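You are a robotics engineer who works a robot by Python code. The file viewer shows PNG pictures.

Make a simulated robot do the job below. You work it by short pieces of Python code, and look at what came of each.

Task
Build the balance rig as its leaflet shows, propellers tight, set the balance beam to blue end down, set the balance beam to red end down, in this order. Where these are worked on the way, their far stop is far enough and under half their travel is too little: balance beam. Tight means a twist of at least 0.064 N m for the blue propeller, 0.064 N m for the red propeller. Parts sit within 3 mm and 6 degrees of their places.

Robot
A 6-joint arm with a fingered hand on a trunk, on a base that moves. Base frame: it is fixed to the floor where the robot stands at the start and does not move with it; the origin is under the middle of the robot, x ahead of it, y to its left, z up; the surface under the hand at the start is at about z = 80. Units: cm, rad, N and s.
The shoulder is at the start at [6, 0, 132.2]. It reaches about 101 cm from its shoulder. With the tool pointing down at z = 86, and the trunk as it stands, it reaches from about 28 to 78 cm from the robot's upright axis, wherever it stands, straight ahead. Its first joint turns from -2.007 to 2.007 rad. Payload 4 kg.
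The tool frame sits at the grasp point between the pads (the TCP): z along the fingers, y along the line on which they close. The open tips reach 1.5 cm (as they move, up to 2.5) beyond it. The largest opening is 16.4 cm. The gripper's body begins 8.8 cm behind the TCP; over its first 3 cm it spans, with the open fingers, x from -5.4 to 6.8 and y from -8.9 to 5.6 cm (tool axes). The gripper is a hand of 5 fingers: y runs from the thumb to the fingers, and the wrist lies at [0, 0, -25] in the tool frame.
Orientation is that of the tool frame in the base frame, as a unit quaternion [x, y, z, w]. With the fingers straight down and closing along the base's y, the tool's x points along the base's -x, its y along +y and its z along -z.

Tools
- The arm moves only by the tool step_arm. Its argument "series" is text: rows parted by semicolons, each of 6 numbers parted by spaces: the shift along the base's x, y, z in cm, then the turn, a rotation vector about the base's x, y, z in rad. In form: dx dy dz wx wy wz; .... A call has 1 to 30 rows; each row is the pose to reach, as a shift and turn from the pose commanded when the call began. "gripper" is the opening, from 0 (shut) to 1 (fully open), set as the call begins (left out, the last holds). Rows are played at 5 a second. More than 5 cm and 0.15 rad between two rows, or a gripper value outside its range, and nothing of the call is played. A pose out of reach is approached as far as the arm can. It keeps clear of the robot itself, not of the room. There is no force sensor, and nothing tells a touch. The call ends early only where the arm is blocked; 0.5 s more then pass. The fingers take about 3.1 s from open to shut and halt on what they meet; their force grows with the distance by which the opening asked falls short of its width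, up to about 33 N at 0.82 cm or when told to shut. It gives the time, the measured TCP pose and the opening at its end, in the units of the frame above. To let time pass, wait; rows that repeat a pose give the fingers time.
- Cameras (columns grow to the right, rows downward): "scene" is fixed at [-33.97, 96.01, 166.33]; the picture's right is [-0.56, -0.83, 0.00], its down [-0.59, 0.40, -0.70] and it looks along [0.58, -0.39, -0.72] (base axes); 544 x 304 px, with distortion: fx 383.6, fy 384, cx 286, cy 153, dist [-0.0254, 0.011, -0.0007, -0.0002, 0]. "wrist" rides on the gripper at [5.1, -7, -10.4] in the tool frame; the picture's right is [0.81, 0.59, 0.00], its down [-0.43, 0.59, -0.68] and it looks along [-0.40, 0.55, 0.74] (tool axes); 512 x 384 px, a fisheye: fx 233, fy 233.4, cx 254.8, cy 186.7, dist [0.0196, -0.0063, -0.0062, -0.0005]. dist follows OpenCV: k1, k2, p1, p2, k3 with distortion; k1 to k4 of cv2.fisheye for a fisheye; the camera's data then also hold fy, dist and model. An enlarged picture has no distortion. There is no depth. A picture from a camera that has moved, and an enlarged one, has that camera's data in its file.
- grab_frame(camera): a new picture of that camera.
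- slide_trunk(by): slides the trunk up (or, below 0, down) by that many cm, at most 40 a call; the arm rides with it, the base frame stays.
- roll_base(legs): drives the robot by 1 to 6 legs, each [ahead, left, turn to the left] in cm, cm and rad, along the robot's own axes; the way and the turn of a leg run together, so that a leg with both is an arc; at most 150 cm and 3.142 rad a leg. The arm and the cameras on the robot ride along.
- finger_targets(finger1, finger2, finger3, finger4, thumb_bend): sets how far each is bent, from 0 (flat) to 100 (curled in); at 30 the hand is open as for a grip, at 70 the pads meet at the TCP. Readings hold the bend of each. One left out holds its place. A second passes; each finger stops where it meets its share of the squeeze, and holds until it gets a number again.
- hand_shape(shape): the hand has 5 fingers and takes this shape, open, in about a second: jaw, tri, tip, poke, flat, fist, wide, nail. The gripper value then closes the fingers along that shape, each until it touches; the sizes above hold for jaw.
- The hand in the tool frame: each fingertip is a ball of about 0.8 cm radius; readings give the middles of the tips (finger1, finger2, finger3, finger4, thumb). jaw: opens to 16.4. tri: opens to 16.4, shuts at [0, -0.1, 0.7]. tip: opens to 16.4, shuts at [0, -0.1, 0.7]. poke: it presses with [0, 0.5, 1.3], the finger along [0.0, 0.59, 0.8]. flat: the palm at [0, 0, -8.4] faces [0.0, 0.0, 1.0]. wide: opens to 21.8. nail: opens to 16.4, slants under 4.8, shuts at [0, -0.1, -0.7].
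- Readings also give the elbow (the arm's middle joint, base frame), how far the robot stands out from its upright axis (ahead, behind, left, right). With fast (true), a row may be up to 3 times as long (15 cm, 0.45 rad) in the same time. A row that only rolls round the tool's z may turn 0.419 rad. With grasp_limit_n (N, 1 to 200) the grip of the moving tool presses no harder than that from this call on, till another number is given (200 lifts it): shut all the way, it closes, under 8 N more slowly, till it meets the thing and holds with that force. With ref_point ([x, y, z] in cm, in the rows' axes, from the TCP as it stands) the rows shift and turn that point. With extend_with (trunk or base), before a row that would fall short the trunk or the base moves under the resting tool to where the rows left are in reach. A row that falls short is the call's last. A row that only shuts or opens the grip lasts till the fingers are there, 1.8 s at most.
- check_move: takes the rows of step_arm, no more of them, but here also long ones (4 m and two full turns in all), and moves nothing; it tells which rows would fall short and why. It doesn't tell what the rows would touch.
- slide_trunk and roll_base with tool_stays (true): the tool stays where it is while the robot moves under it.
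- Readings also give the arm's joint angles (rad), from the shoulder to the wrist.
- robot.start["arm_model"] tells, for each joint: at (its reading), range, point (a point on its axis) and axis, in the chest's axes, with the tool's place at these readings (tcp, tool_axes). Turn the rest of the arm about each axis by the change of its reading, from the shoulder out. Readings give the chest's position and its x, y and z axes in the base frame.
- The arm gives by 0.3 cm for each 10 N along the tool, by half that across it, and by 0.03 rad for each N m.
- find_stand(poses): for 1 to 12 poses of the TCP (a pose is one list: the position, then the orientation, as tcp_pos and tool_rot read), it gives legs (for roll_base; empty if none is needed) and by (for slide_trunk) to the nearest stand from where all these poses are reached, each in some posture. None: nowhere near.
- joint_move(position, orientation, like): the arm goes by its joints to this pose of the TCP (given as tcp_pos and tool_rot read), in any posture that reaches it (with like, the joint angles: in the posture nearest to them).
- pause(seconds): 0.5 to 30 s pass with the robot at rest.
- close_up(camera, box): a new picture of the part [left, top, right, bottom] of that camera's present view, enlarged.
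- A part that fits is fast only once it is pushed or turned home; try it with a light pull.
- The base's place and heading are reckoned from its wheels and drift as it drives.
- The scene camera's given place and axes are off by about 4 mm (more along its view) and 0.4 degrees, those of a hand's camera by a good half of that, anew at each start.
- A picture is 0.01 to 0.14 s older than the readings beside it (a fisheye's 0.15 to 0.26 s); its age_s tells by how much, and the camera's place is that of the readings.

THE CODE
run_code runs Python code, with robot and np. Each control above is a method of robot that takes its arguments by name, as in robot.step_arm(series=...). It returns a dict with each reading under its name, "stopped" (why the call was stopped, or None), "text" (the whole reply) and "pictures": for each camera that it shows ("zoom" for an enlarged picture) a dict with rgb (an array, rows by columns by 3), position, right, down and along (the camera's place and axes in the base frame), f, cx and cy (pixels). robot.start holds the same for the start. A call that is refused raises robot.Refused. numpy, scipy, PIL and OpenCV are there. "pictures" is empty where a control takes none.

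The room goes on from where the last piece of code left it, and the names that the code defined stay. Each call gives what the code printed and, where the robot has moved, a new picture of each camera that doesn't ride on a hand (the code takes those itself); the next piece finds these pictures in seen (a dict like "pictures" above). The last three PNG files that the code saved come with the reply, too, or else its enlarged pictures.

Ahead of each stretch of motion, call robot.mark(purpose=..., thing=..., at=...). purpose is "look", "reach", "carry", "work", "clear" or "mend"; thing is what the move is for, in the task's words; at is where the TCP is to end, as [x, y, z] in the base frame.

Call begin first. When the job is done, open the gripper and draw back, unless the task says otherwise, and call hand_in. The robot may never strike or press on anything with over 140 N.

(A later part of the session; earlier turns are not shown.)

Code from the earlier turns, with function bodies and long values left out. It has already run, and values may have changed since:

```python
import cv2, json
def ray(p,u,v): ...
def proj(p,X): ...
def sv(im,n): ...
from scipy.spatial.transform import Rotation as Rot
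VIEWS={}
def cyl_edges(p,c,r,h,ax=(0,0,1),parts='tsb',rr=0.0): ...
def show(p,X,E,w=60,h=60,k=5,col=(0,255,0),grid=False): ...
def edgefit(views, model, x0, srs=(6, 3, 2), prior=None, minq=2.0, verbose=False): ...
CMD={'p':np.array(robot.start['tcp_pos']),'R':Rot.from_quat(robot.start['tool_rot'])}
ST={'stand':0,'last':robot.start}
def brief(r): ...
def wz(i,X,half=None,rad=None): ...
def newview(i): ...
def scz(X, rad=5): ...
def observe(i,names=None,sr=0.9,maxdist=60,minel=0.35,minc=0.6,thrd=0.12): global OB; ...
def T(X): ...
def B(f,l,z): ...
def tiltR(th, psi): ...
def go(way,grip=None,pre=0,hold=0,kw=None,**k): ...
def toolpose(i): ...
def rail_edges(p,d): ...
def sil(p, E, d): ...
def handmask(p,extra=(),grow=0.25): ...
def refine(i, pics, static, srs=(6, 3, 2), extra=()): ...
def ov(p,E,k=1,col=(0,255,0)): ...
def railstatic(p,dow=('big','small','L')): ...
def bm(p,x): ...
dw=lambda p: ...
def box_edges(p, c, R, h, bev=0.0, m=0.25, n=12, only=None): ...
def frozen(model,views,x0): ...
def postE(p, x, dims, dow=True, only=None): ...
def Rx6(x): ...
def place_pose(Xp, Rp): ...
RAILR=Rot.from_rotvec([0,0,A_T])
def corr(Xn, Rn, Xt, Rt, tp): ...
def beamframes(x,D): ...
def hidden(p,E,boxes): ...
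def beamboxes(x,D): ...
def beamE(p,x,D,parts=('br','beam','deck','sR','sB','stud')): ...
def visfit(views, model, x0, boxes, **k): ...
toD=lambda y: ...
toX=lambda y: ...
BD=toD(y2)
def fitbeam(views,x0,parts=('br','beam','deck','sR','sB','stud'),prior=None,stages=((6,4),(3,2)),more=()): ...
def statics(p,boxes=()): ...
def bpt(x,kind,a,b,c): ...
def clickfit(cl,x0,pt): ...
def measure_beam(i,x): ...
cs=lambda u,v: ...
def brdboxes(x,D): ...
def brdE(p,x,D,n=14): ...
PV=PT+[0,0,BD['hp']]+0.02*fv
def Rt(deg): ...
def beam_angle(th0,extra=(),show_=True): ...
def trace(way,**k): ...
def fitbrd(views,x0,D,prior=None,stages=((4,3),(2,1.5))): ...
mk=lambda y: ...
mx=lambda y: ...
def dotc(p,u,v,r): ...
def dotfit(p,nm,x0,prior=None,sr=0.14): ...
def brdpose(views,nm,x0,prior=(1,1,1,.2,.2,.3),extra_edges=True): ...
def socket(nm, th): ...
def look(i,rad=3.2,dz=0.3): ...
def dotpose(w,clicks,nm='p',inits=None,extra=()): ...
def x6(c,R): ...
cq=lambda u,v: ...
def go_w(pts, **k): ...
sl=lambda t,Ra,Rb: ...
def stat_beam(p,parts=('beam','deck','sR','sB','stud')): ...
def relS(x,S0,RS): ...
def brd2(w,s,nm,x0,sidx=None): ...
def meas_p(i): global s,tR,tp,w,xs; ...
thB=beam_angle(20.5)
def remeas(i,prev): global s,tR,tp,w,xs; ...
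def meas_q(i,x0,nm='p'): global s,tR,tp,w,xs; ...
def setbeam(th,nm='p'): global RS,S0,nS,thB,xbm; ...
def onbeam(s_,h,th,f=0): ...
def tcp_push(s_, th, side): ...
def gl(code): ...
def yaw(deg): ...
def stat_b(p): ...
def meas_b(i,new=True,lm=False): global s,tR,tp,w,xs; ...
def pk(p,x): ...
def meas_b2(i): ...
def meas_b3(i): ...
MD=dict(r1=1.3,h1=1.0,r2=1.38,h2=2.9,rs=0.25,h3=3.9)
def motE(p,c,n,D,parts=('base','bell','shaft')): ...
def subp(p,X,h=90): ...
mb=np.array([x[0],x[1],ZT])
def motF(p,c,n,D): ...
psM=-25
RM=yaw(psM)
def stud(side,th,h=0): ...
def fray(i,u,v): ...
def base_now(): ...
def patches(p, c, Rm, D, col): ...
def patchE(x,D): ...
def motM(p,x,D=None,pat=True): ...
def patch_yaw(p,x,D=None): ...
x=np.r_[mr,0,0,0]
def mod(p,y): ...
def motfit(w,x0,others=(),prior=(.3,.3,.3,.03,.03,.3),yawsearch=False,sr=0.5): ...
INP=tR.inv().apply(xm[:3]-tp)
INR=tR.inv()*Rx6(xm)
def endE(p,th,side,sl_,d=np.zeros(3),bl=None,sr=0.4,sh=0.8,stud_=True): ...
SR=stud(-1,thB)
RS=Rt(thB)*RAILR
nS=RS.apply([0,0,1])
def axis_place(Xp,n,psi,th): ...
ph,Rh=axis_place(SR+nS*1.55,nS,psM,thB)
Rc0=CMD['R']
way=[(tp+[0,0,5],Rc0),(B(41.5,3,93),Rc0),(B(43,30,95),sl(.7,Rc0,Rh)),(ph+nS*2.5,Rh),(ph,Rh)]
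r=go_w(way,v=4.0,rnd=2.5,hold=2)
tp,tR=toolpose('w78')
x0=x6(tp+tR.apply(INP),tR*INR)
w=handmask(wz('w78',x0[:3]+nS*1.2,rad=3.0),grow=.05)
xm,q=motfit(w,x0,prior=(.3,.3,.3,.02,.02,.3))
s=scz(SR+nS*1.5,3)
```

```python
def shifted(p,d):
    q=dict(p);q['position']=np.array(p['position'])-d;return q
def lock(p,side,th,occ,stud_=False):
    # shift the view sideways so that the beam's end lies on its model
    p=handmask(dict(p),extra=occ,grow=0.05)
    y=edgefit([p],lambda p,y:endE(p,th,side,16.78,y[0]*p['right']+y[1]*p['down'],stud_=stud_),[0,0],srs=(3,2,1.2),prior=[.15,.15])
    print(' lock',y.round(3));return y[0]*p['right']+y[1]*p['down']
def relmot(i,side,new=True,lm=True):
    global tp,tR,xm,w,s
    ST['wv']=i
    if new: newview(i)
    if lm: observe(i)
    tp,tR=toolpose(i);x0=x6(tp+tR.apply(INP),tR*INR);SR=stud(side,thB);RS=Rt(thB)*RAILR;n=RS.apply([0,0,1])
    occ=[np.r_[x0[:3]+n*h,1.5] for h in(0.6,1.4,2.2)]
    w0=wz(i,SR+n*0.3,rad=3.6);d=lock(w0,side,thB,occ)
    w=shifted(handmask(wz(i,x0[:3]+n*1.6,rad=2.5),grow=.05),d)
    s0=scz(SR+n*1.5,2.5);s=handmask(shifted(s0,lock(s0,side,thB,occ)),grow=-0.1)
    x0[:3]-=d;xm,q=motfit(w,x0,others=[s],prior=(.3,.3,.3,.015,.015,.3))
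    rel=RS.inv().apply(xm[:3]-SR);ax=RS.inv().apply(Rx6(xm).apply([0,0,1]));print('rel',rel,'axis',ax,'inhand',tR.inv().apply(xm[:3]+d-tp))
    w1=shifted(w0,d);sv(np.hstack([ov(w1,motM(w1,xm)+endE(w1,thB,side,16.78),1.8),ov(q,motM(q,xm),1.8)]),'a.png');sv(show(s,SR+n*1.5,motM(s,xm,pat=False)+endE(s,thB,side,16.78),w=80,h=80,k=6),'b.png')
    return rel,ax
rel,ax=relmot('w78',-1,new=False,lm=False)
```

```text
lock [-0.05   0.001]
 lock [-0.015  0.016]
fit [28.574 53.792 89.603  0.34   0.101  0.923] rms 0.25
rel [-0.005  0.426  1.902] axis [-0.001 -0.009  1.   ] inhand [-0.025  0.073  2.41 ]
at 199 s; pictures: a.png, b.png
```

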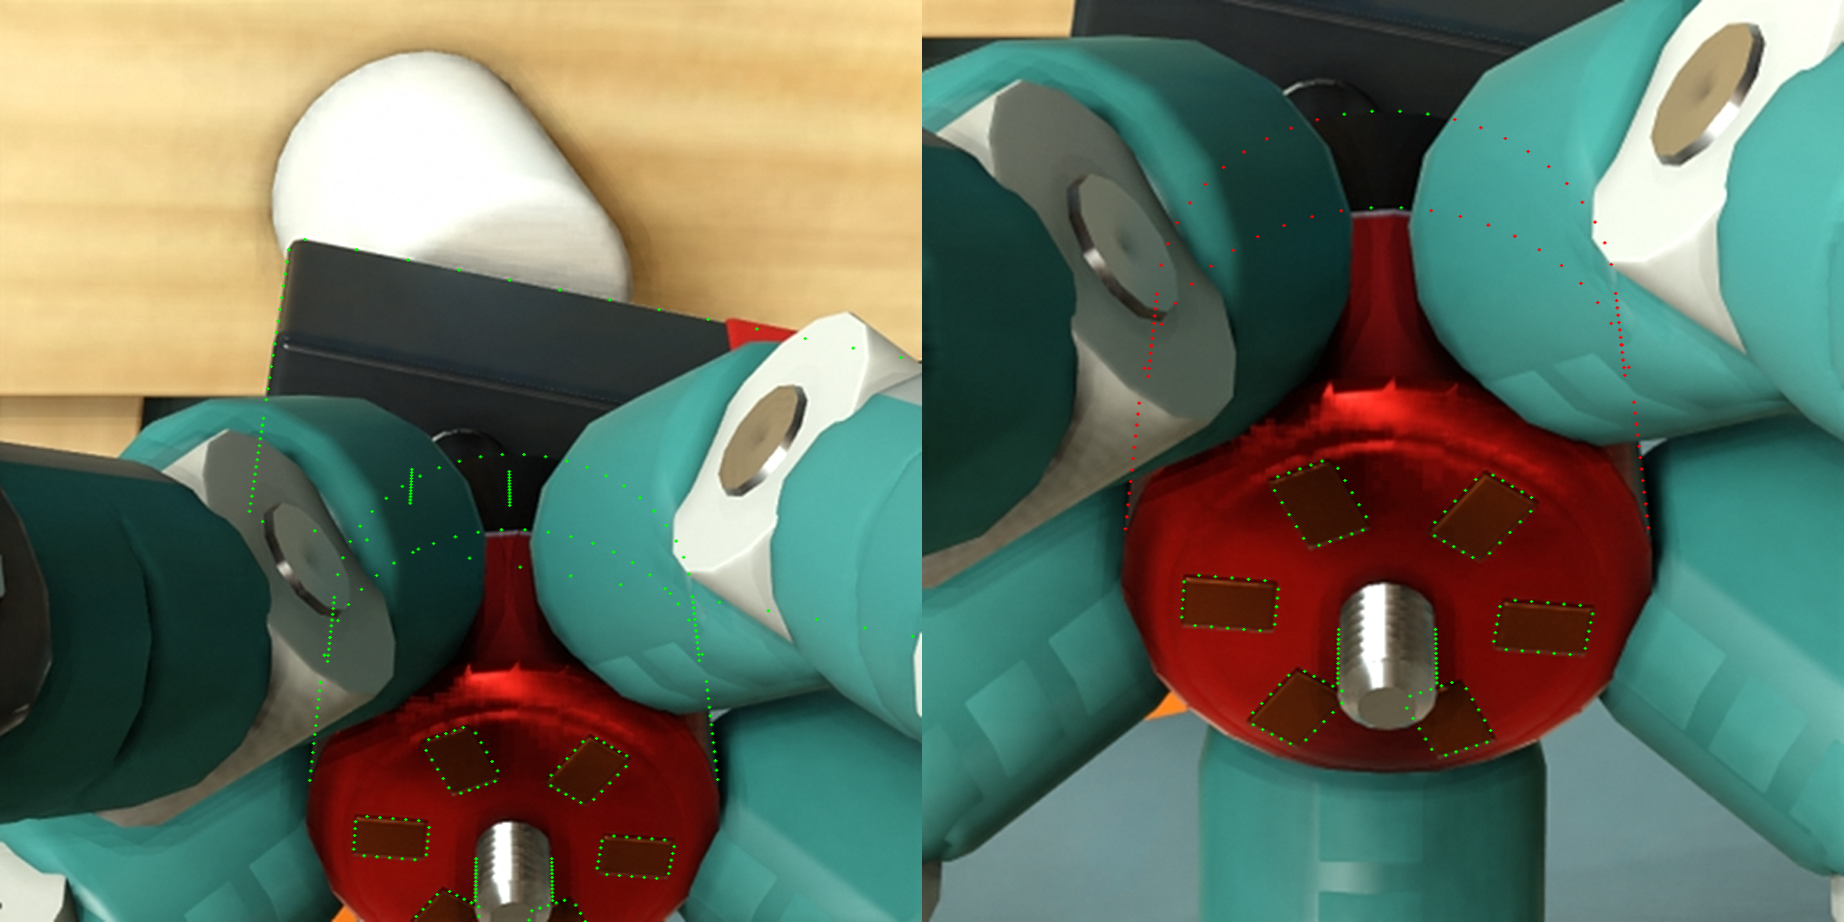

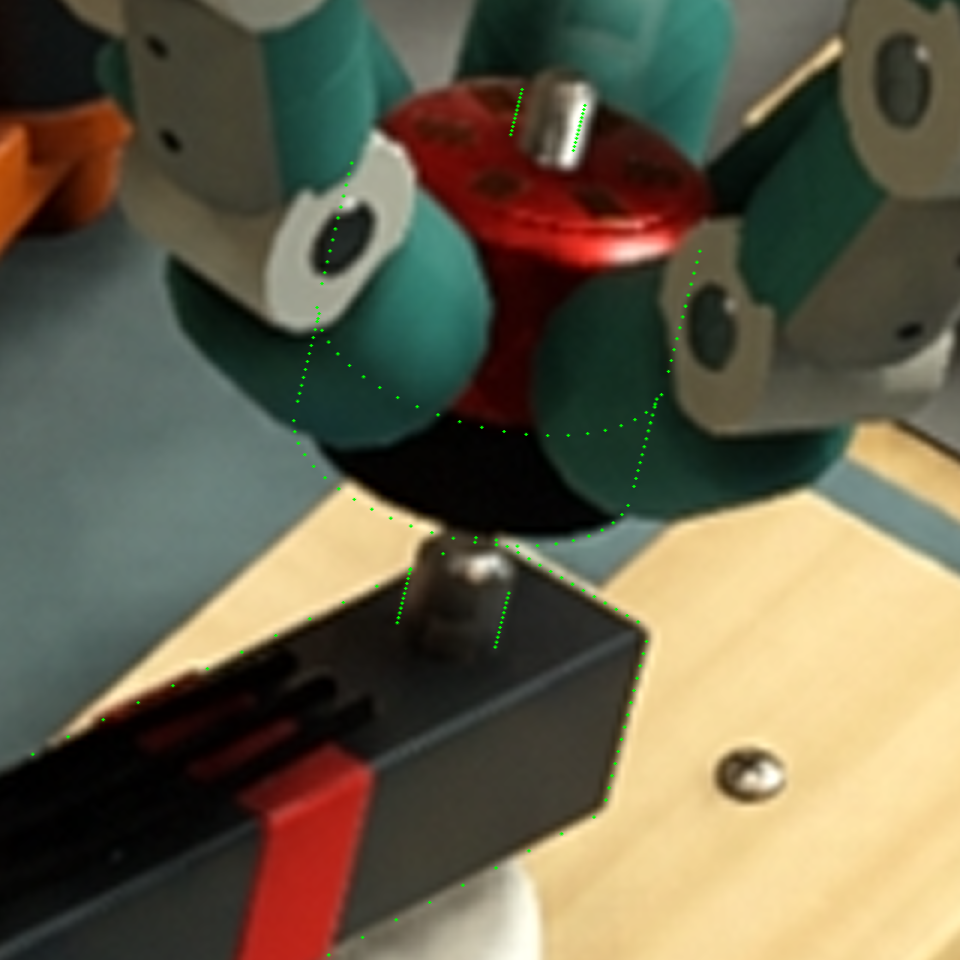

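```python
INP=tR.inv().apply(tp*0+RS.apply([-0.05,0,0.08]))+np.array([-0.025,0.073,2.41]);print(INP)
r=go([(CMD['p']+RS.apply([0.05,-0.42,-0.85]),None)],v=0.5,hold=2)
rel,ax=relmot('w79',-1)
```

```text
[0.013 0.041 2.33 ]
t 199.9 tcp [28.93, 52.36, 90.78] err [0.032 0.027 0.196] [ 6.897  0.77  -1.215] open 2.22 stopped None
  q [-0.387, 0.803, 0.0, 2.229, 1.415, 0.37, -2.138] bend [66.0, 65.0, 65.0, 65.0, 65.0] chest [-8.48, 30.05, 132.22]
pnp w79 [-0.143  0.092  0.114] [-0.124 -1.664  0.733] {'bp1': 0.0, 'jsB': 0.01, 'bp2': 0.0, 'footLF': 0.0, 'footRF': 0.01, 'railR': 0.0, 'jsL': 0.01}
 lock [-0.052 -0.02 ]
 lock [0.014 0.014]
fit [28.607 53.596 88.436  0.34   0.107  0.928] rms 0.18
rel [-0.03  -0.156  0.871] axis [ 0.004 -0.01   1.   ] inhand [0.008 0.044 2.372]
at 200 s; pictures: scene, a.png, b.png
```

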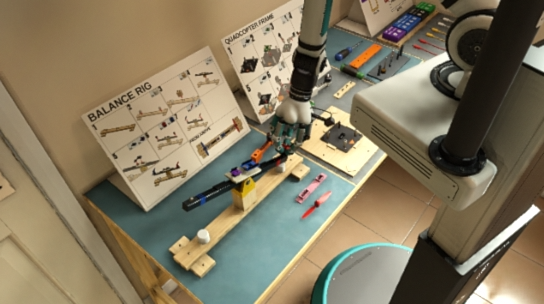

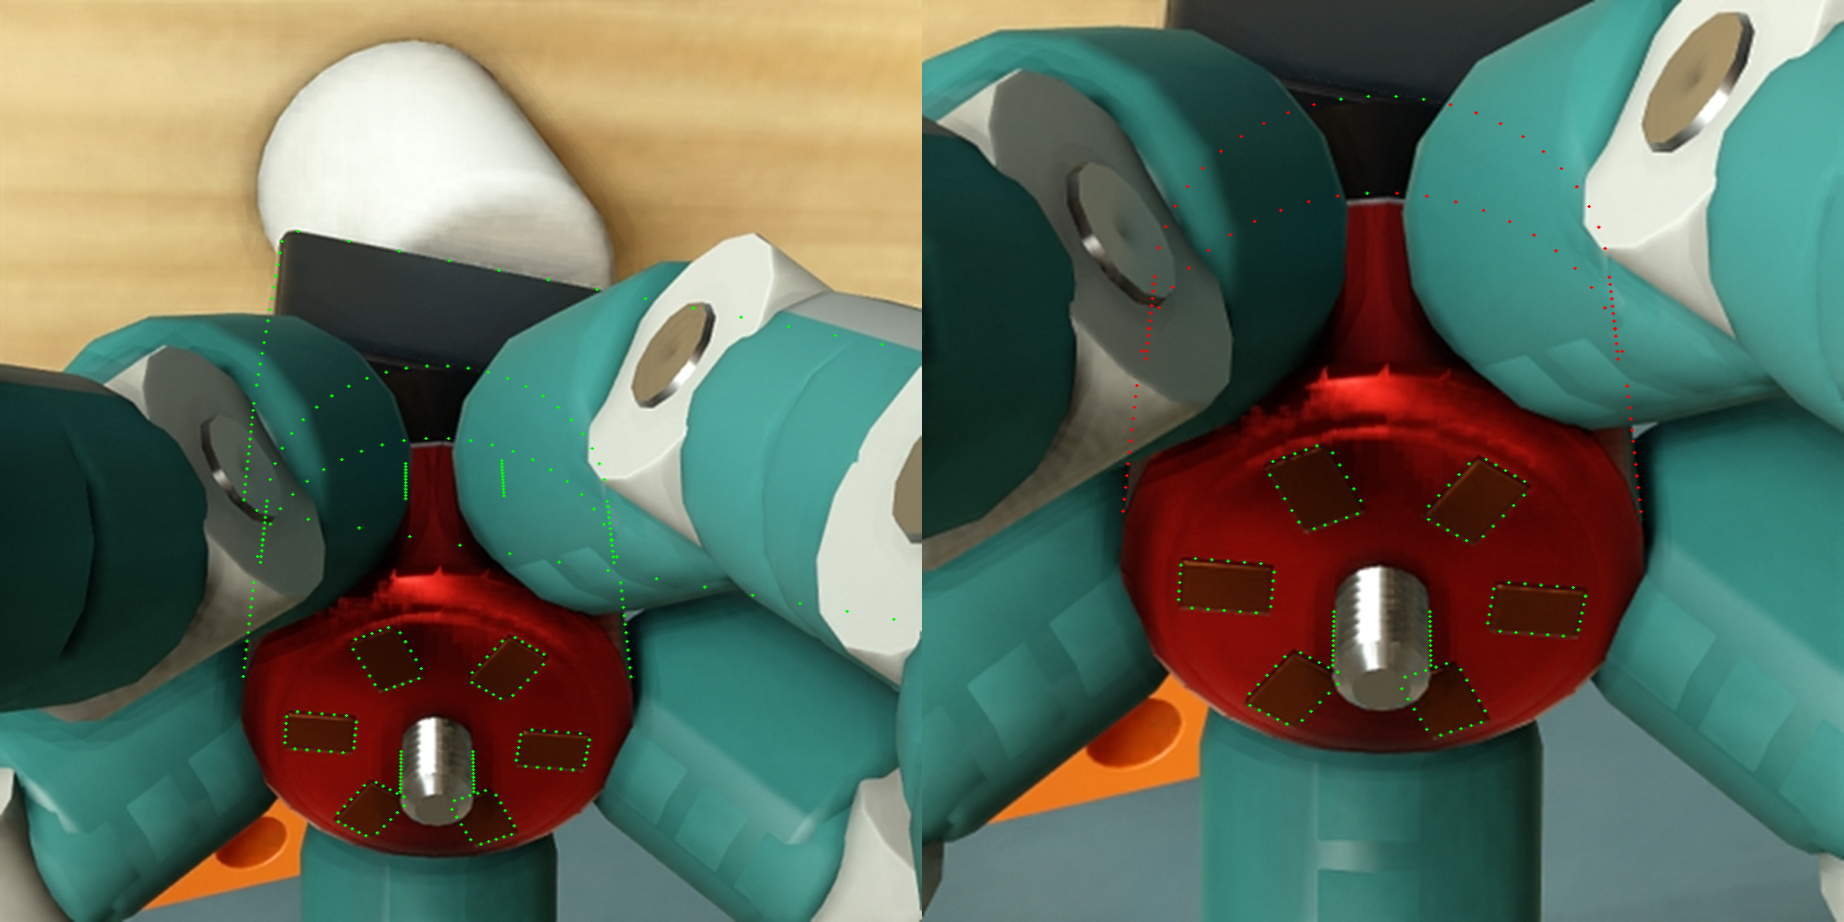

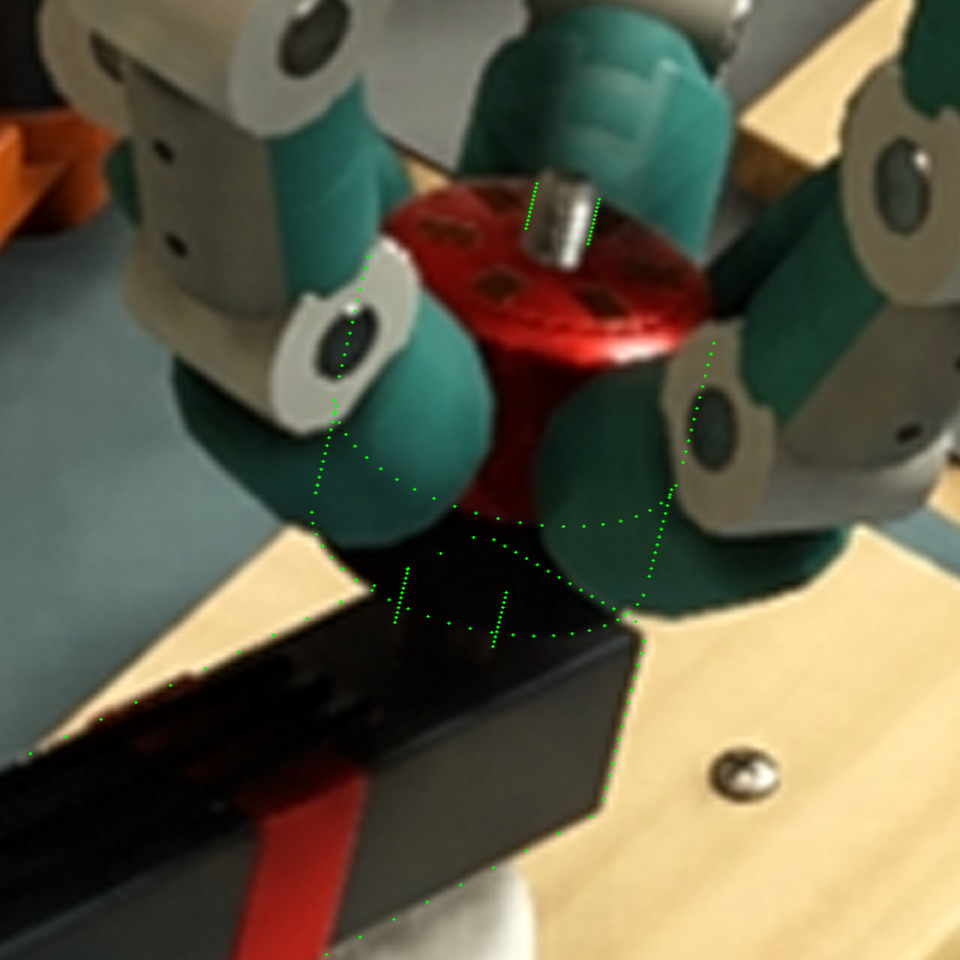

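```python
r=go([(CMD['p']+RS.apply([0.03,0.13,-0.05]),None),(CMD['p']+RS.apply([0.03,0.14,-0.5]),None)],v=0.25,rnd=0,hold=2);print(RS.inv().apply(np.array(r['tcp_pos'])-CMD['p']))
rel,ax=relmot('w80',-1)
```

```text
t 201.2 tcp [28.8, 52.54, 90.27] err [-0.04  -0.09   0.109] [ 7.05   1.254 -3.565] open 2.22 stopped None
  q [-0.394, 0.819, 0.0, 2.222, 1.438, 0.368, -2.155] bend [66.0, 65.0, 65.0, 65.0, 65.0] chest [-8.47, 30.07, 132.21]
[-0.064 -0.033  0.128]
pnp w80 [-0.032  0.112 -0.096] [-0.394 -1.159 -1.868] {'bp1': 0.0, 'jsB': 0.01, 'bp2': 0.0, 'footLF': 0.01, 'railR': 0.01, 'jsL': 0.02}
 lock [ 0.002 -0.008]
 lock [ 0.017 -0.001]
fit [28.575 53.891 87.882  0.344  0.1    0.927] rms 0.19
rel [ 0.025 -0.07   0.25 ] axis [-0.004 -0.013  1.   ] inhand [-0.031  0.11   2.428]
at 201 s; pictures: scene, a.png, b.png
```

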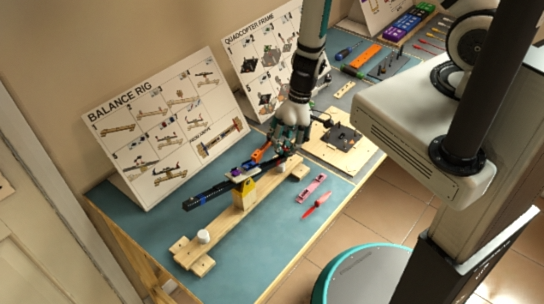

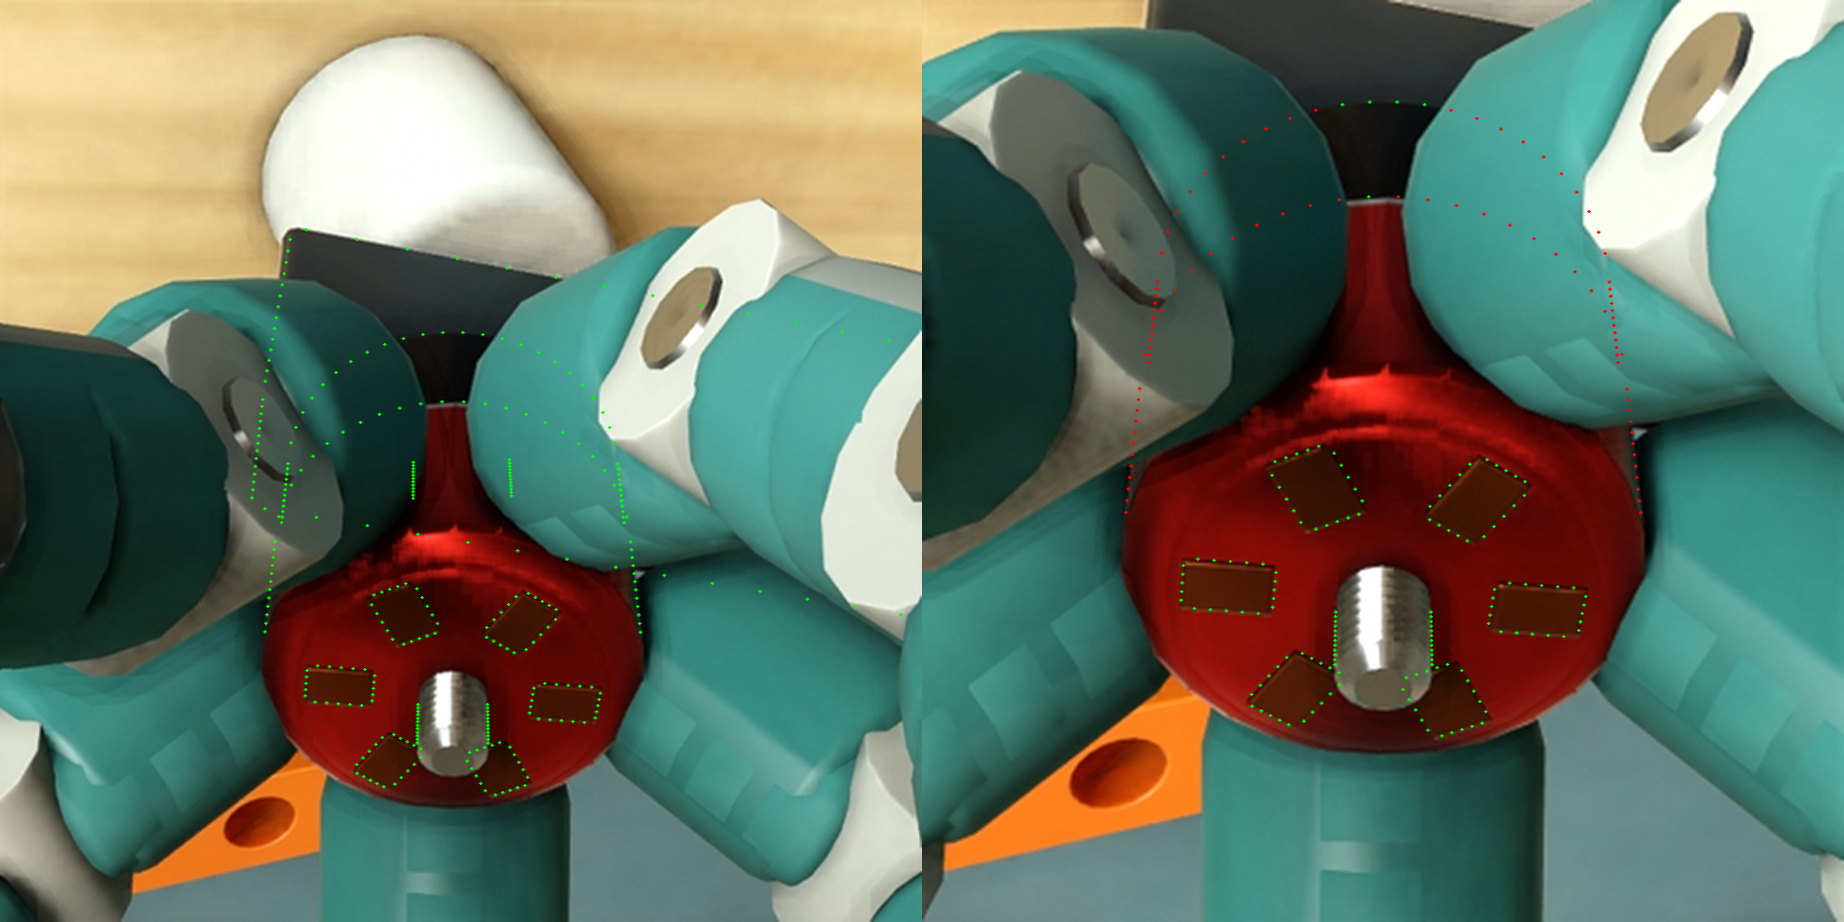

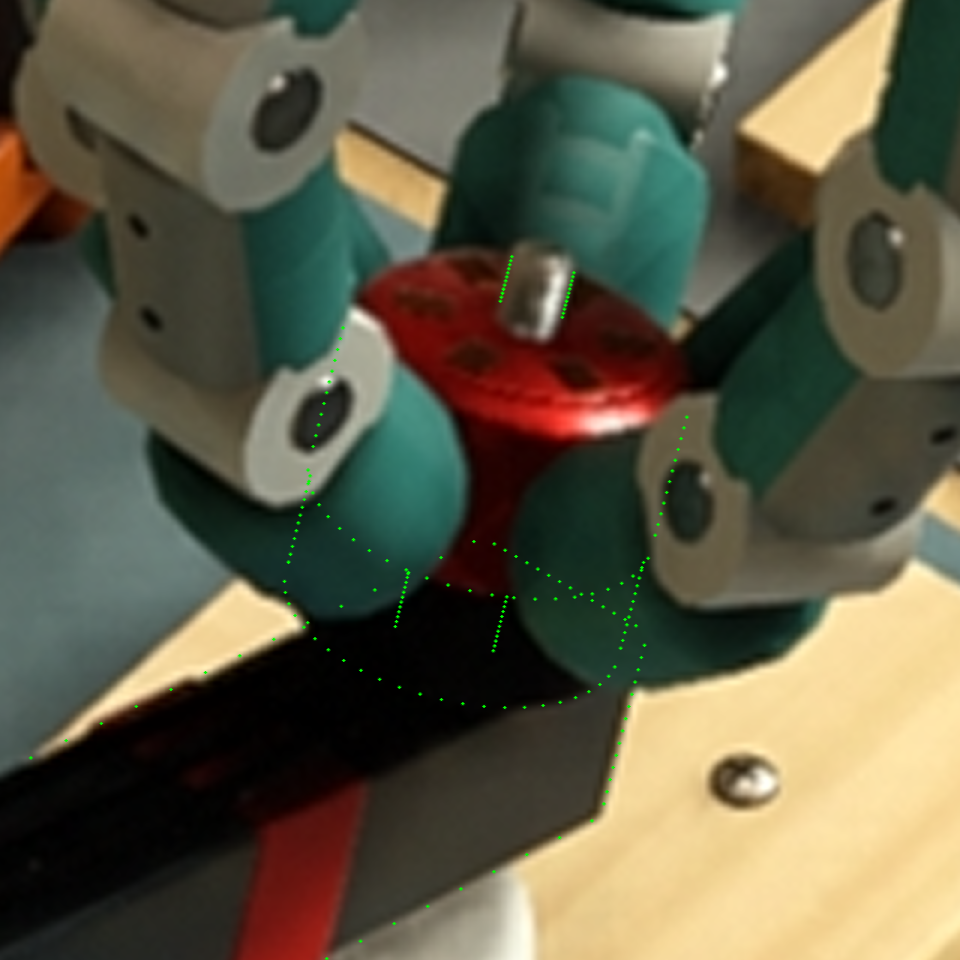

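```python
robot.mark(purpose='work',thing='red motor',at=[float(a) for a in CMD['p']-nS*0.3])
r=go([(CMD['p']+RS.apply([0.0,0.03,-0.85]),None)],v=0.3,hold=2);print(RS.inv().apply(np.array(r['tcp_pos'])-CMD['p']),r['fingertips'])
rel,ax=relmot('w81',-1)
```

```text
t 202.5 tcp [28.81, 52.84, 89.84] err [ 0.061 -0.093  0.468] [ 7.05   1.254 -3.565] open 2.27 stopped None
  q [-0.401, 0.831, 0.0, 2.211, 1.452, 0.367, -2.162] bend [66.0, 65.0, 65.0, 65.0, 65.0] chest [-8.49, 29.94, 132.18]
[0.031 0.058 0.477] [[1.68, -0.5, 0.61], [1.06, 1.55, 0.62], [-1.1, 1.63, 0.57], [-1.66, -0.5, 0.56], [0.01, -1.76, 0.53]]
pnp w81 [-0.052  0.174 -0.021] [ 1.639 -1.487 -1.67 ] {'oh2': 0.03, 'bp1': 0.01, 'jsB': 0.01, 'bp2': 0.0, 'footLF': 0.03, 'footRF': 0.01, 'jsL': 0.01}
 lock [ 0.002 -0.01 ]
 lock [0.001 0.015]
fit [28.548 54.021 87.666  0.344  0.098  0.928] rms 0.18
rel [ 0.035 -0.019  0.003] axis [-0.005 -0.012  1.   ] inhand [-0.006  0.095  2.363]
at 203 s; pictures: scene, a.png, b.png
```

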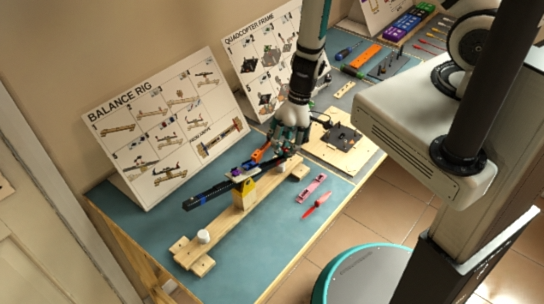

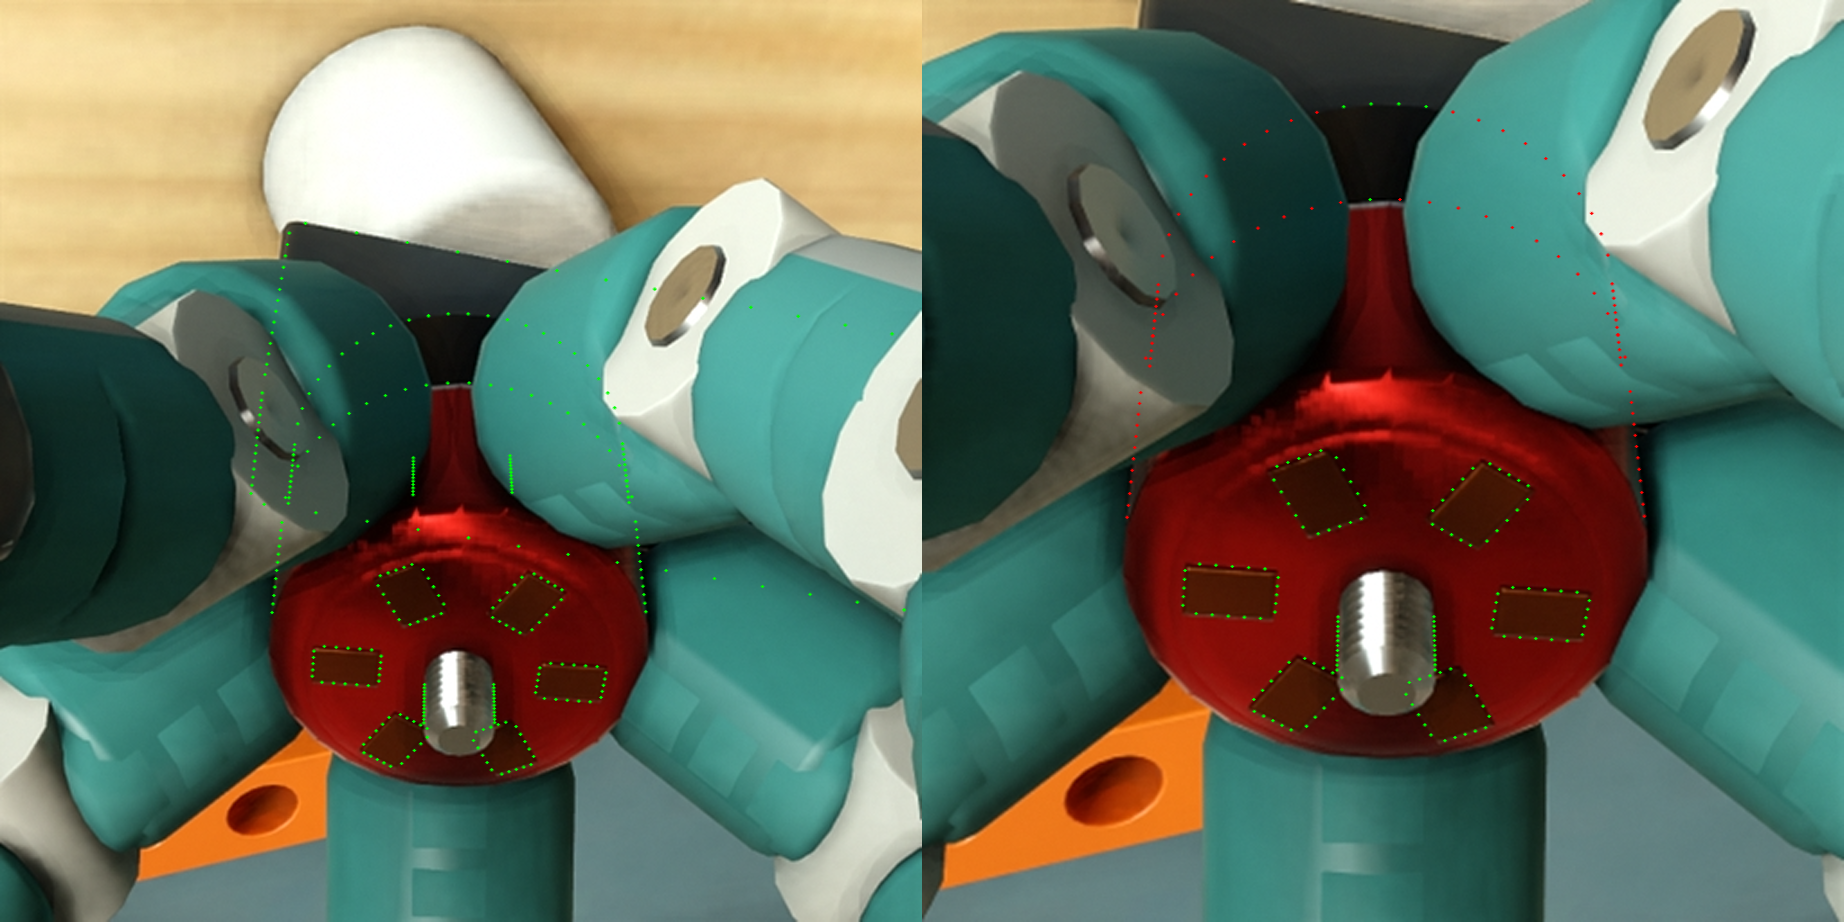

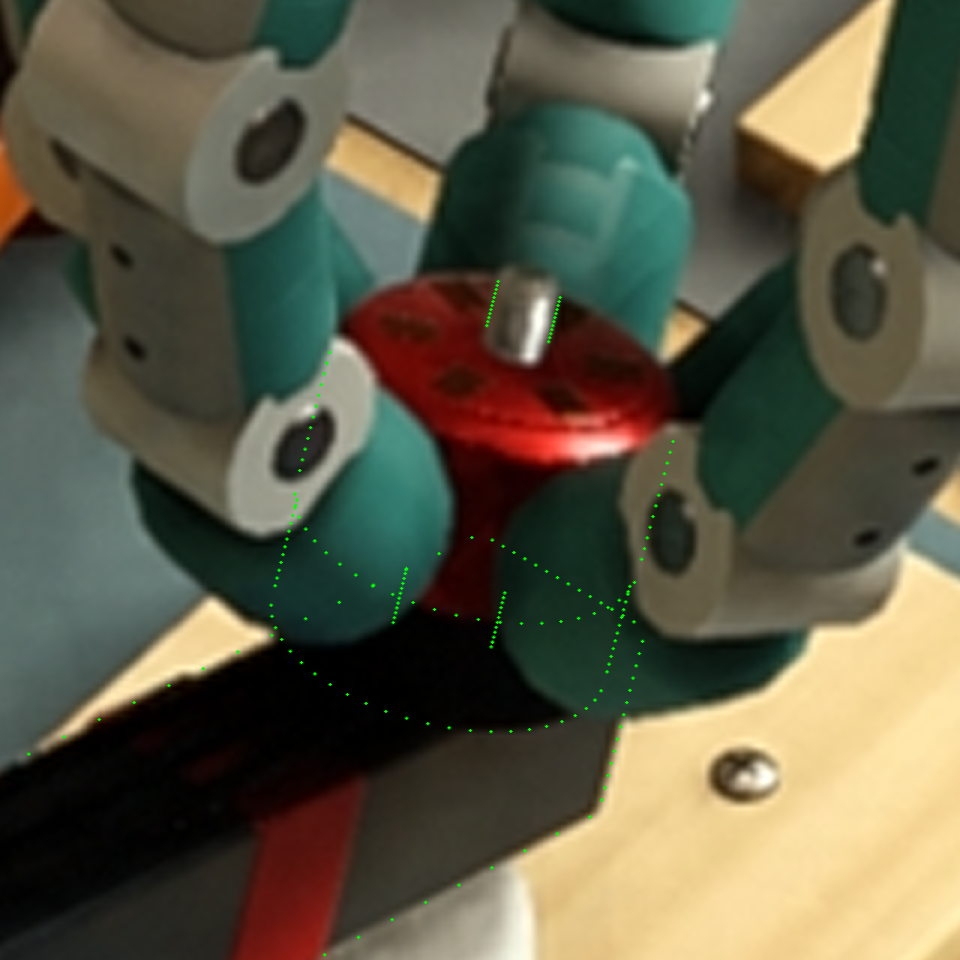

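```python
def arc(p,R,dth): return PV+Rt(dth).apply(np.asarray(p)-PV),Rt(dth)*R
pu=CMD['p']+RS.apply([0,0,0.5]);pl,Rl=arc(pu,CMD['R'],2.5)
r=go([(pu,None),(pl,Rl)],v=0.4,rnd=0,hold=2);print(RS.inv().apply(np.array(r['tcp_pos'])-CMD['p']))
ST['wv']='w82';newview('w82');setbeam(beam_angle(-17.5,show_=False),'b')
rel,ax=relmot('w82',-1,new=False)
```

```text
t 203.8 tcp [28.73, 52.64, 90.67] err [-0.097 -0.034  0.068] [ 7.726 -2.006 -4.448] open 2.25 stopped None
  q [-0.424, 0.792, 0.0, 2.231, 1.391, 0.325, -2.079] bend [66.0, 65.0, 65.0, 65.0, 65.0] chest [-8.44, 30.17, 132.24]
[-0.103  0.018  0.065]
beam angle -17.425393832663143
pnp w82 [-0.124  0.116 -0.045] [-0.184 -1.957 -0.871] {'bp1': 0.0, 'jsB': 0.01, 'bp2': 0.0, 'footLF': 0.01, 'footRF': 0.01, 'railR': 0.01, 'jsL': 0.02}
 lock [ 0.004 -0.02 ]
 lock [0.017 0.013]
fit [28.611 53.839 88.339  0.299  0.083  0.929] rms 0.19
rel [ 0.044 -0.023 -0.002] axis [-0.007 -0.006  1.   ] inhand [-0.039  0.125  2.43 ]
at 204 s; pictures: scene, a.png, b.png
```

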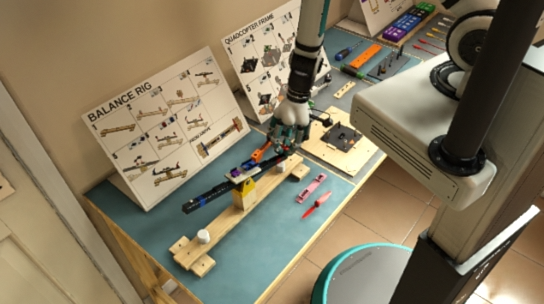

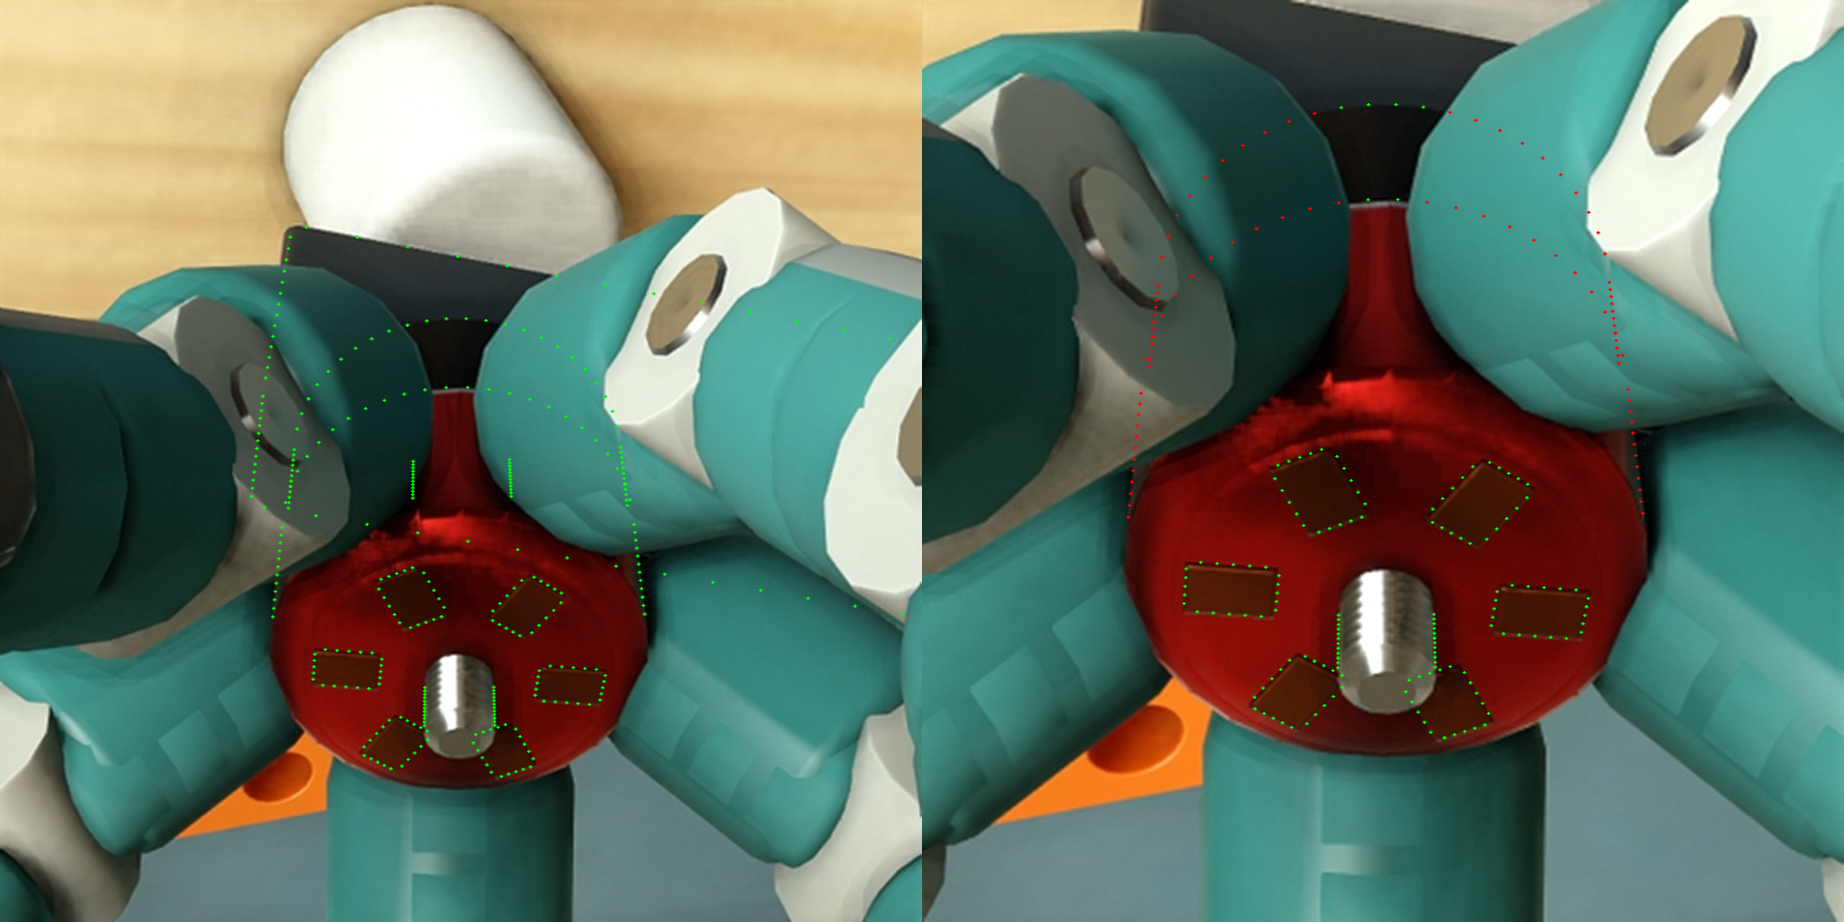

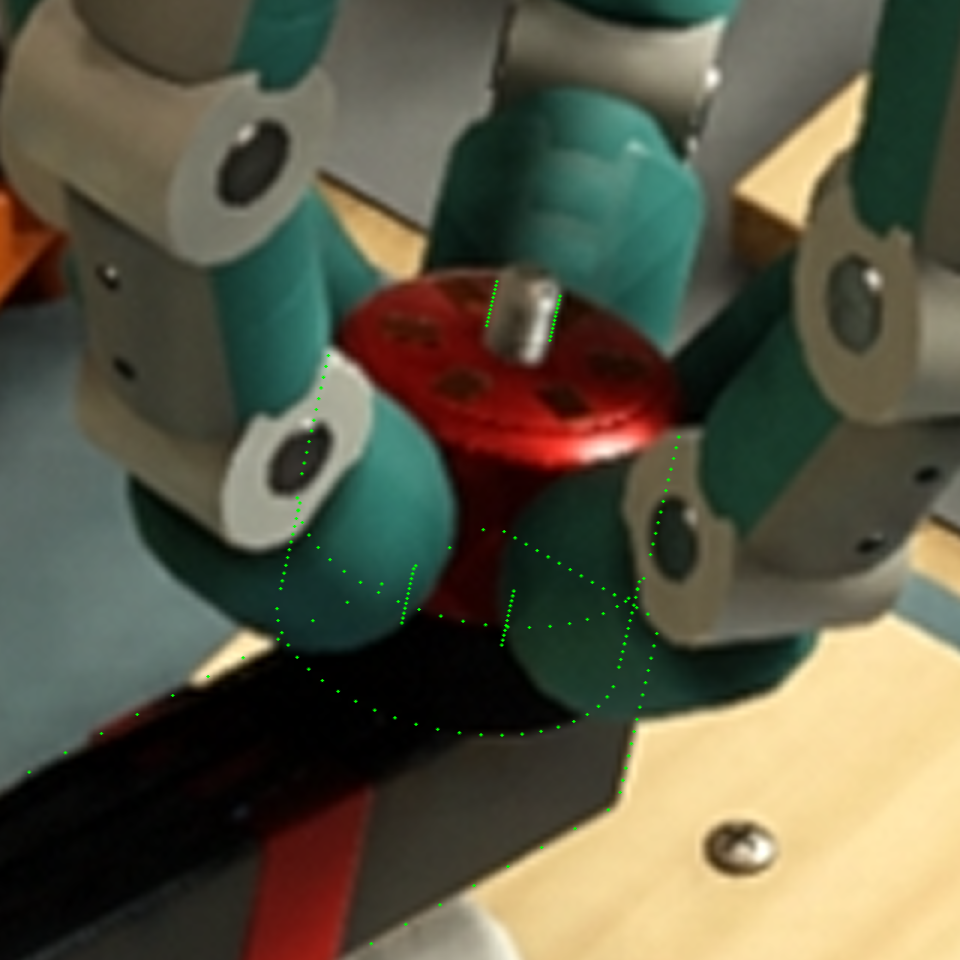

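```python
RS=Rt(thB)*RAILR;nS=RS.apply([0,0,1]);XRM=RS.inv()*Rx6(xm)
robot.mark(purpose='clear',thing='red motor',at=[float(a) for a in CMD['p']+nS*3.5])
r=robot.step_arm(series='0 0 0 0 0 0',gripper=0.27);brief(r)
print(beam_angle(-18.5,show_=False))
gM=mb+[0,0,2.5];Rc0=CMD['R']
ST['off']=np.array([0.0,0.0,-0.1])
robot.mark(purpose='reach',thing='blue motor',at=[float(a) for a in gM])
way=[(CMD['p']+nS*4.0,Rc0),(B(42.3,30,95),sl(.5,Rc0,RM)),(B(41,6,91.5),RM),(gM+[0,0,3.5],RM),(gM,RM)]
trace([(p-ST['off'],R) for p,R in way],v=4.0,rnd=2.2)
r=go_w(way,v=4.0,rnd=2.2,hold=2);print(r['fingertips'])
ST['wv']='w83';newview('w83');im=observe('w83');tp,tR=toolpose('w83');print('tp',T(tp),T(gM))
setbeam(beam_angle(-18.5,show_=False),'b')
w=handmask(wz('w83',mb+[0,0,1.7],rad=2.4),grow=0.05)
xm,q=motfit(w,np.r_[mb,0,0,0],prior=(.3,.3,.05,.005,.005,.3),yawsearch=True);print(T(xm[:3]),'inhand',tR.inv().apply(xm[:3]-tp))
sv(ov(q,motM(q,xm),2),'a.png')
```

```text
t 205.3 tcp [28.84, 52.58, 90.64] err [ 0.013 -0.094  0.038] [ 8.154 -0.077 -4.17 ] open 4.48 stopped None
  q [-0.424, 0.792, 0.0, 2.232, 1.389, 0.325, -2.079] bend [59.0, 59.0, 59.0, 59.0, 59.0] chest [-8.46, 30.13, 132.25]
beam angle -19.763906010470002
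-19.763906010470002
1 [42.8 42.  91.2] [-0.424  0.785  2.228  1.327  0.32  -2.016] 0.0
2 [42.8 41.4 92.9] [-0.409  0.731  2.252  1.23   0.33  -1.929] 0.0
3 [42.7 39.5 94.5] [-0.37   0.675  2.278  1.084  0.33  -1.819] 0.0
4 [42.5 35.6 94.8] [-0.301  0.654  2.291  0.908  0.303 -1.716] 0.0
5 [42.4 31.7 95. ] [-0.231  0.638  2.299  0.712  0.279 -1.596] 0.0
6 [42.2 27.8 94.8] [-0.151  0.64   2.294  0.566  0.265 -1.534] 0.0
7 [42.  24.  94.2] [-0.063  0.659  2.278  0.464  0.256 -1.523] 0.0
8 [41.8 20.1 93.7] [ 0.023  0.68   2.253  0.356  0.251 -1.504] 0.0
9 [41.6 16.2 93.1] [ 0.105  0.705  2.219  0.247  0.25  -1.479] 0.0
10 [41.3 12.4 92.5] [ 0.182  0.731  2.178  0.143  0.253 -1.455] 0.0
11 [41.1  8.5 92. ] [ 0.255  0.761  2.13   0.047  0.259 -1.435] 0.0
12 [40.9  5.1 90.5] [ 0.317  0.816  2.068 -0.007  0.258 -1.445] 0.0
13 [40.8  2.5 87.6] [ 0.368  0.909  1.988 -0.009  0.245 -1.493] 0.0
14 [40.7  1.3 85. ] [ 0.39   0.986  1.928 -0.01   0.228 -1.515] 0.0
15 [40.7  1.2 83.2] [ 0.392  1.035  1.897 -0.011  0.21  -1.516] 0.0
16 [40.7  1.2 82.6] [ 0.392  1.051  1.887 -0.011  0.204 -1.516] 0.0
every row is in reach
fingertips at the last pose, as now bent (base frame): [[35.6, 13.3, 81.9], [38.0, 15.9, 82.0], [41.3, 14.4, 82.0], [40.8, 10.8, 81.9], [37.3, 10.2, 81.9]]
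t 209.7 tcp [38.58, 13.05, 82.55] err [-0.024  0.164 -0.076] [10.628  1.741 -3.175] open 4.47 stopped None
  q [0.394, 1.047, 0.0, 1.892, 0.047, 0.206, -1.571] bend [59.0, 59.0, 59.0, 59.0, 59.0] chest [-8.46, 29.77, 132.12]
[[2.89, -0.89, 0.66], [1.79, 2.47, 0.74], [-1.83, 2.43, 0.6], [-2.96, -0.92, 0.73], [-0.03, -2.95, 0.7]]
pnp w83 [-0.167 -0.109 -0.012] [2.079 2.346 2.465] {'jsB': 0.01, 'gs': 0.05, 'op1': 0.02, 'gW': 0.01, 'gs3': 0.04}
tp [40.554  1.544 82.472] [40.679  1.233 82.526]
beam angle -19.758962627047048
fit [38.609 12.895 80.047  0.003 -0.     0.612] rms 0.26
[40.686  1.241 80.047] inhand [-0.318 -0.155  2.422]
at 210 s; pictures: scene, a.png
```

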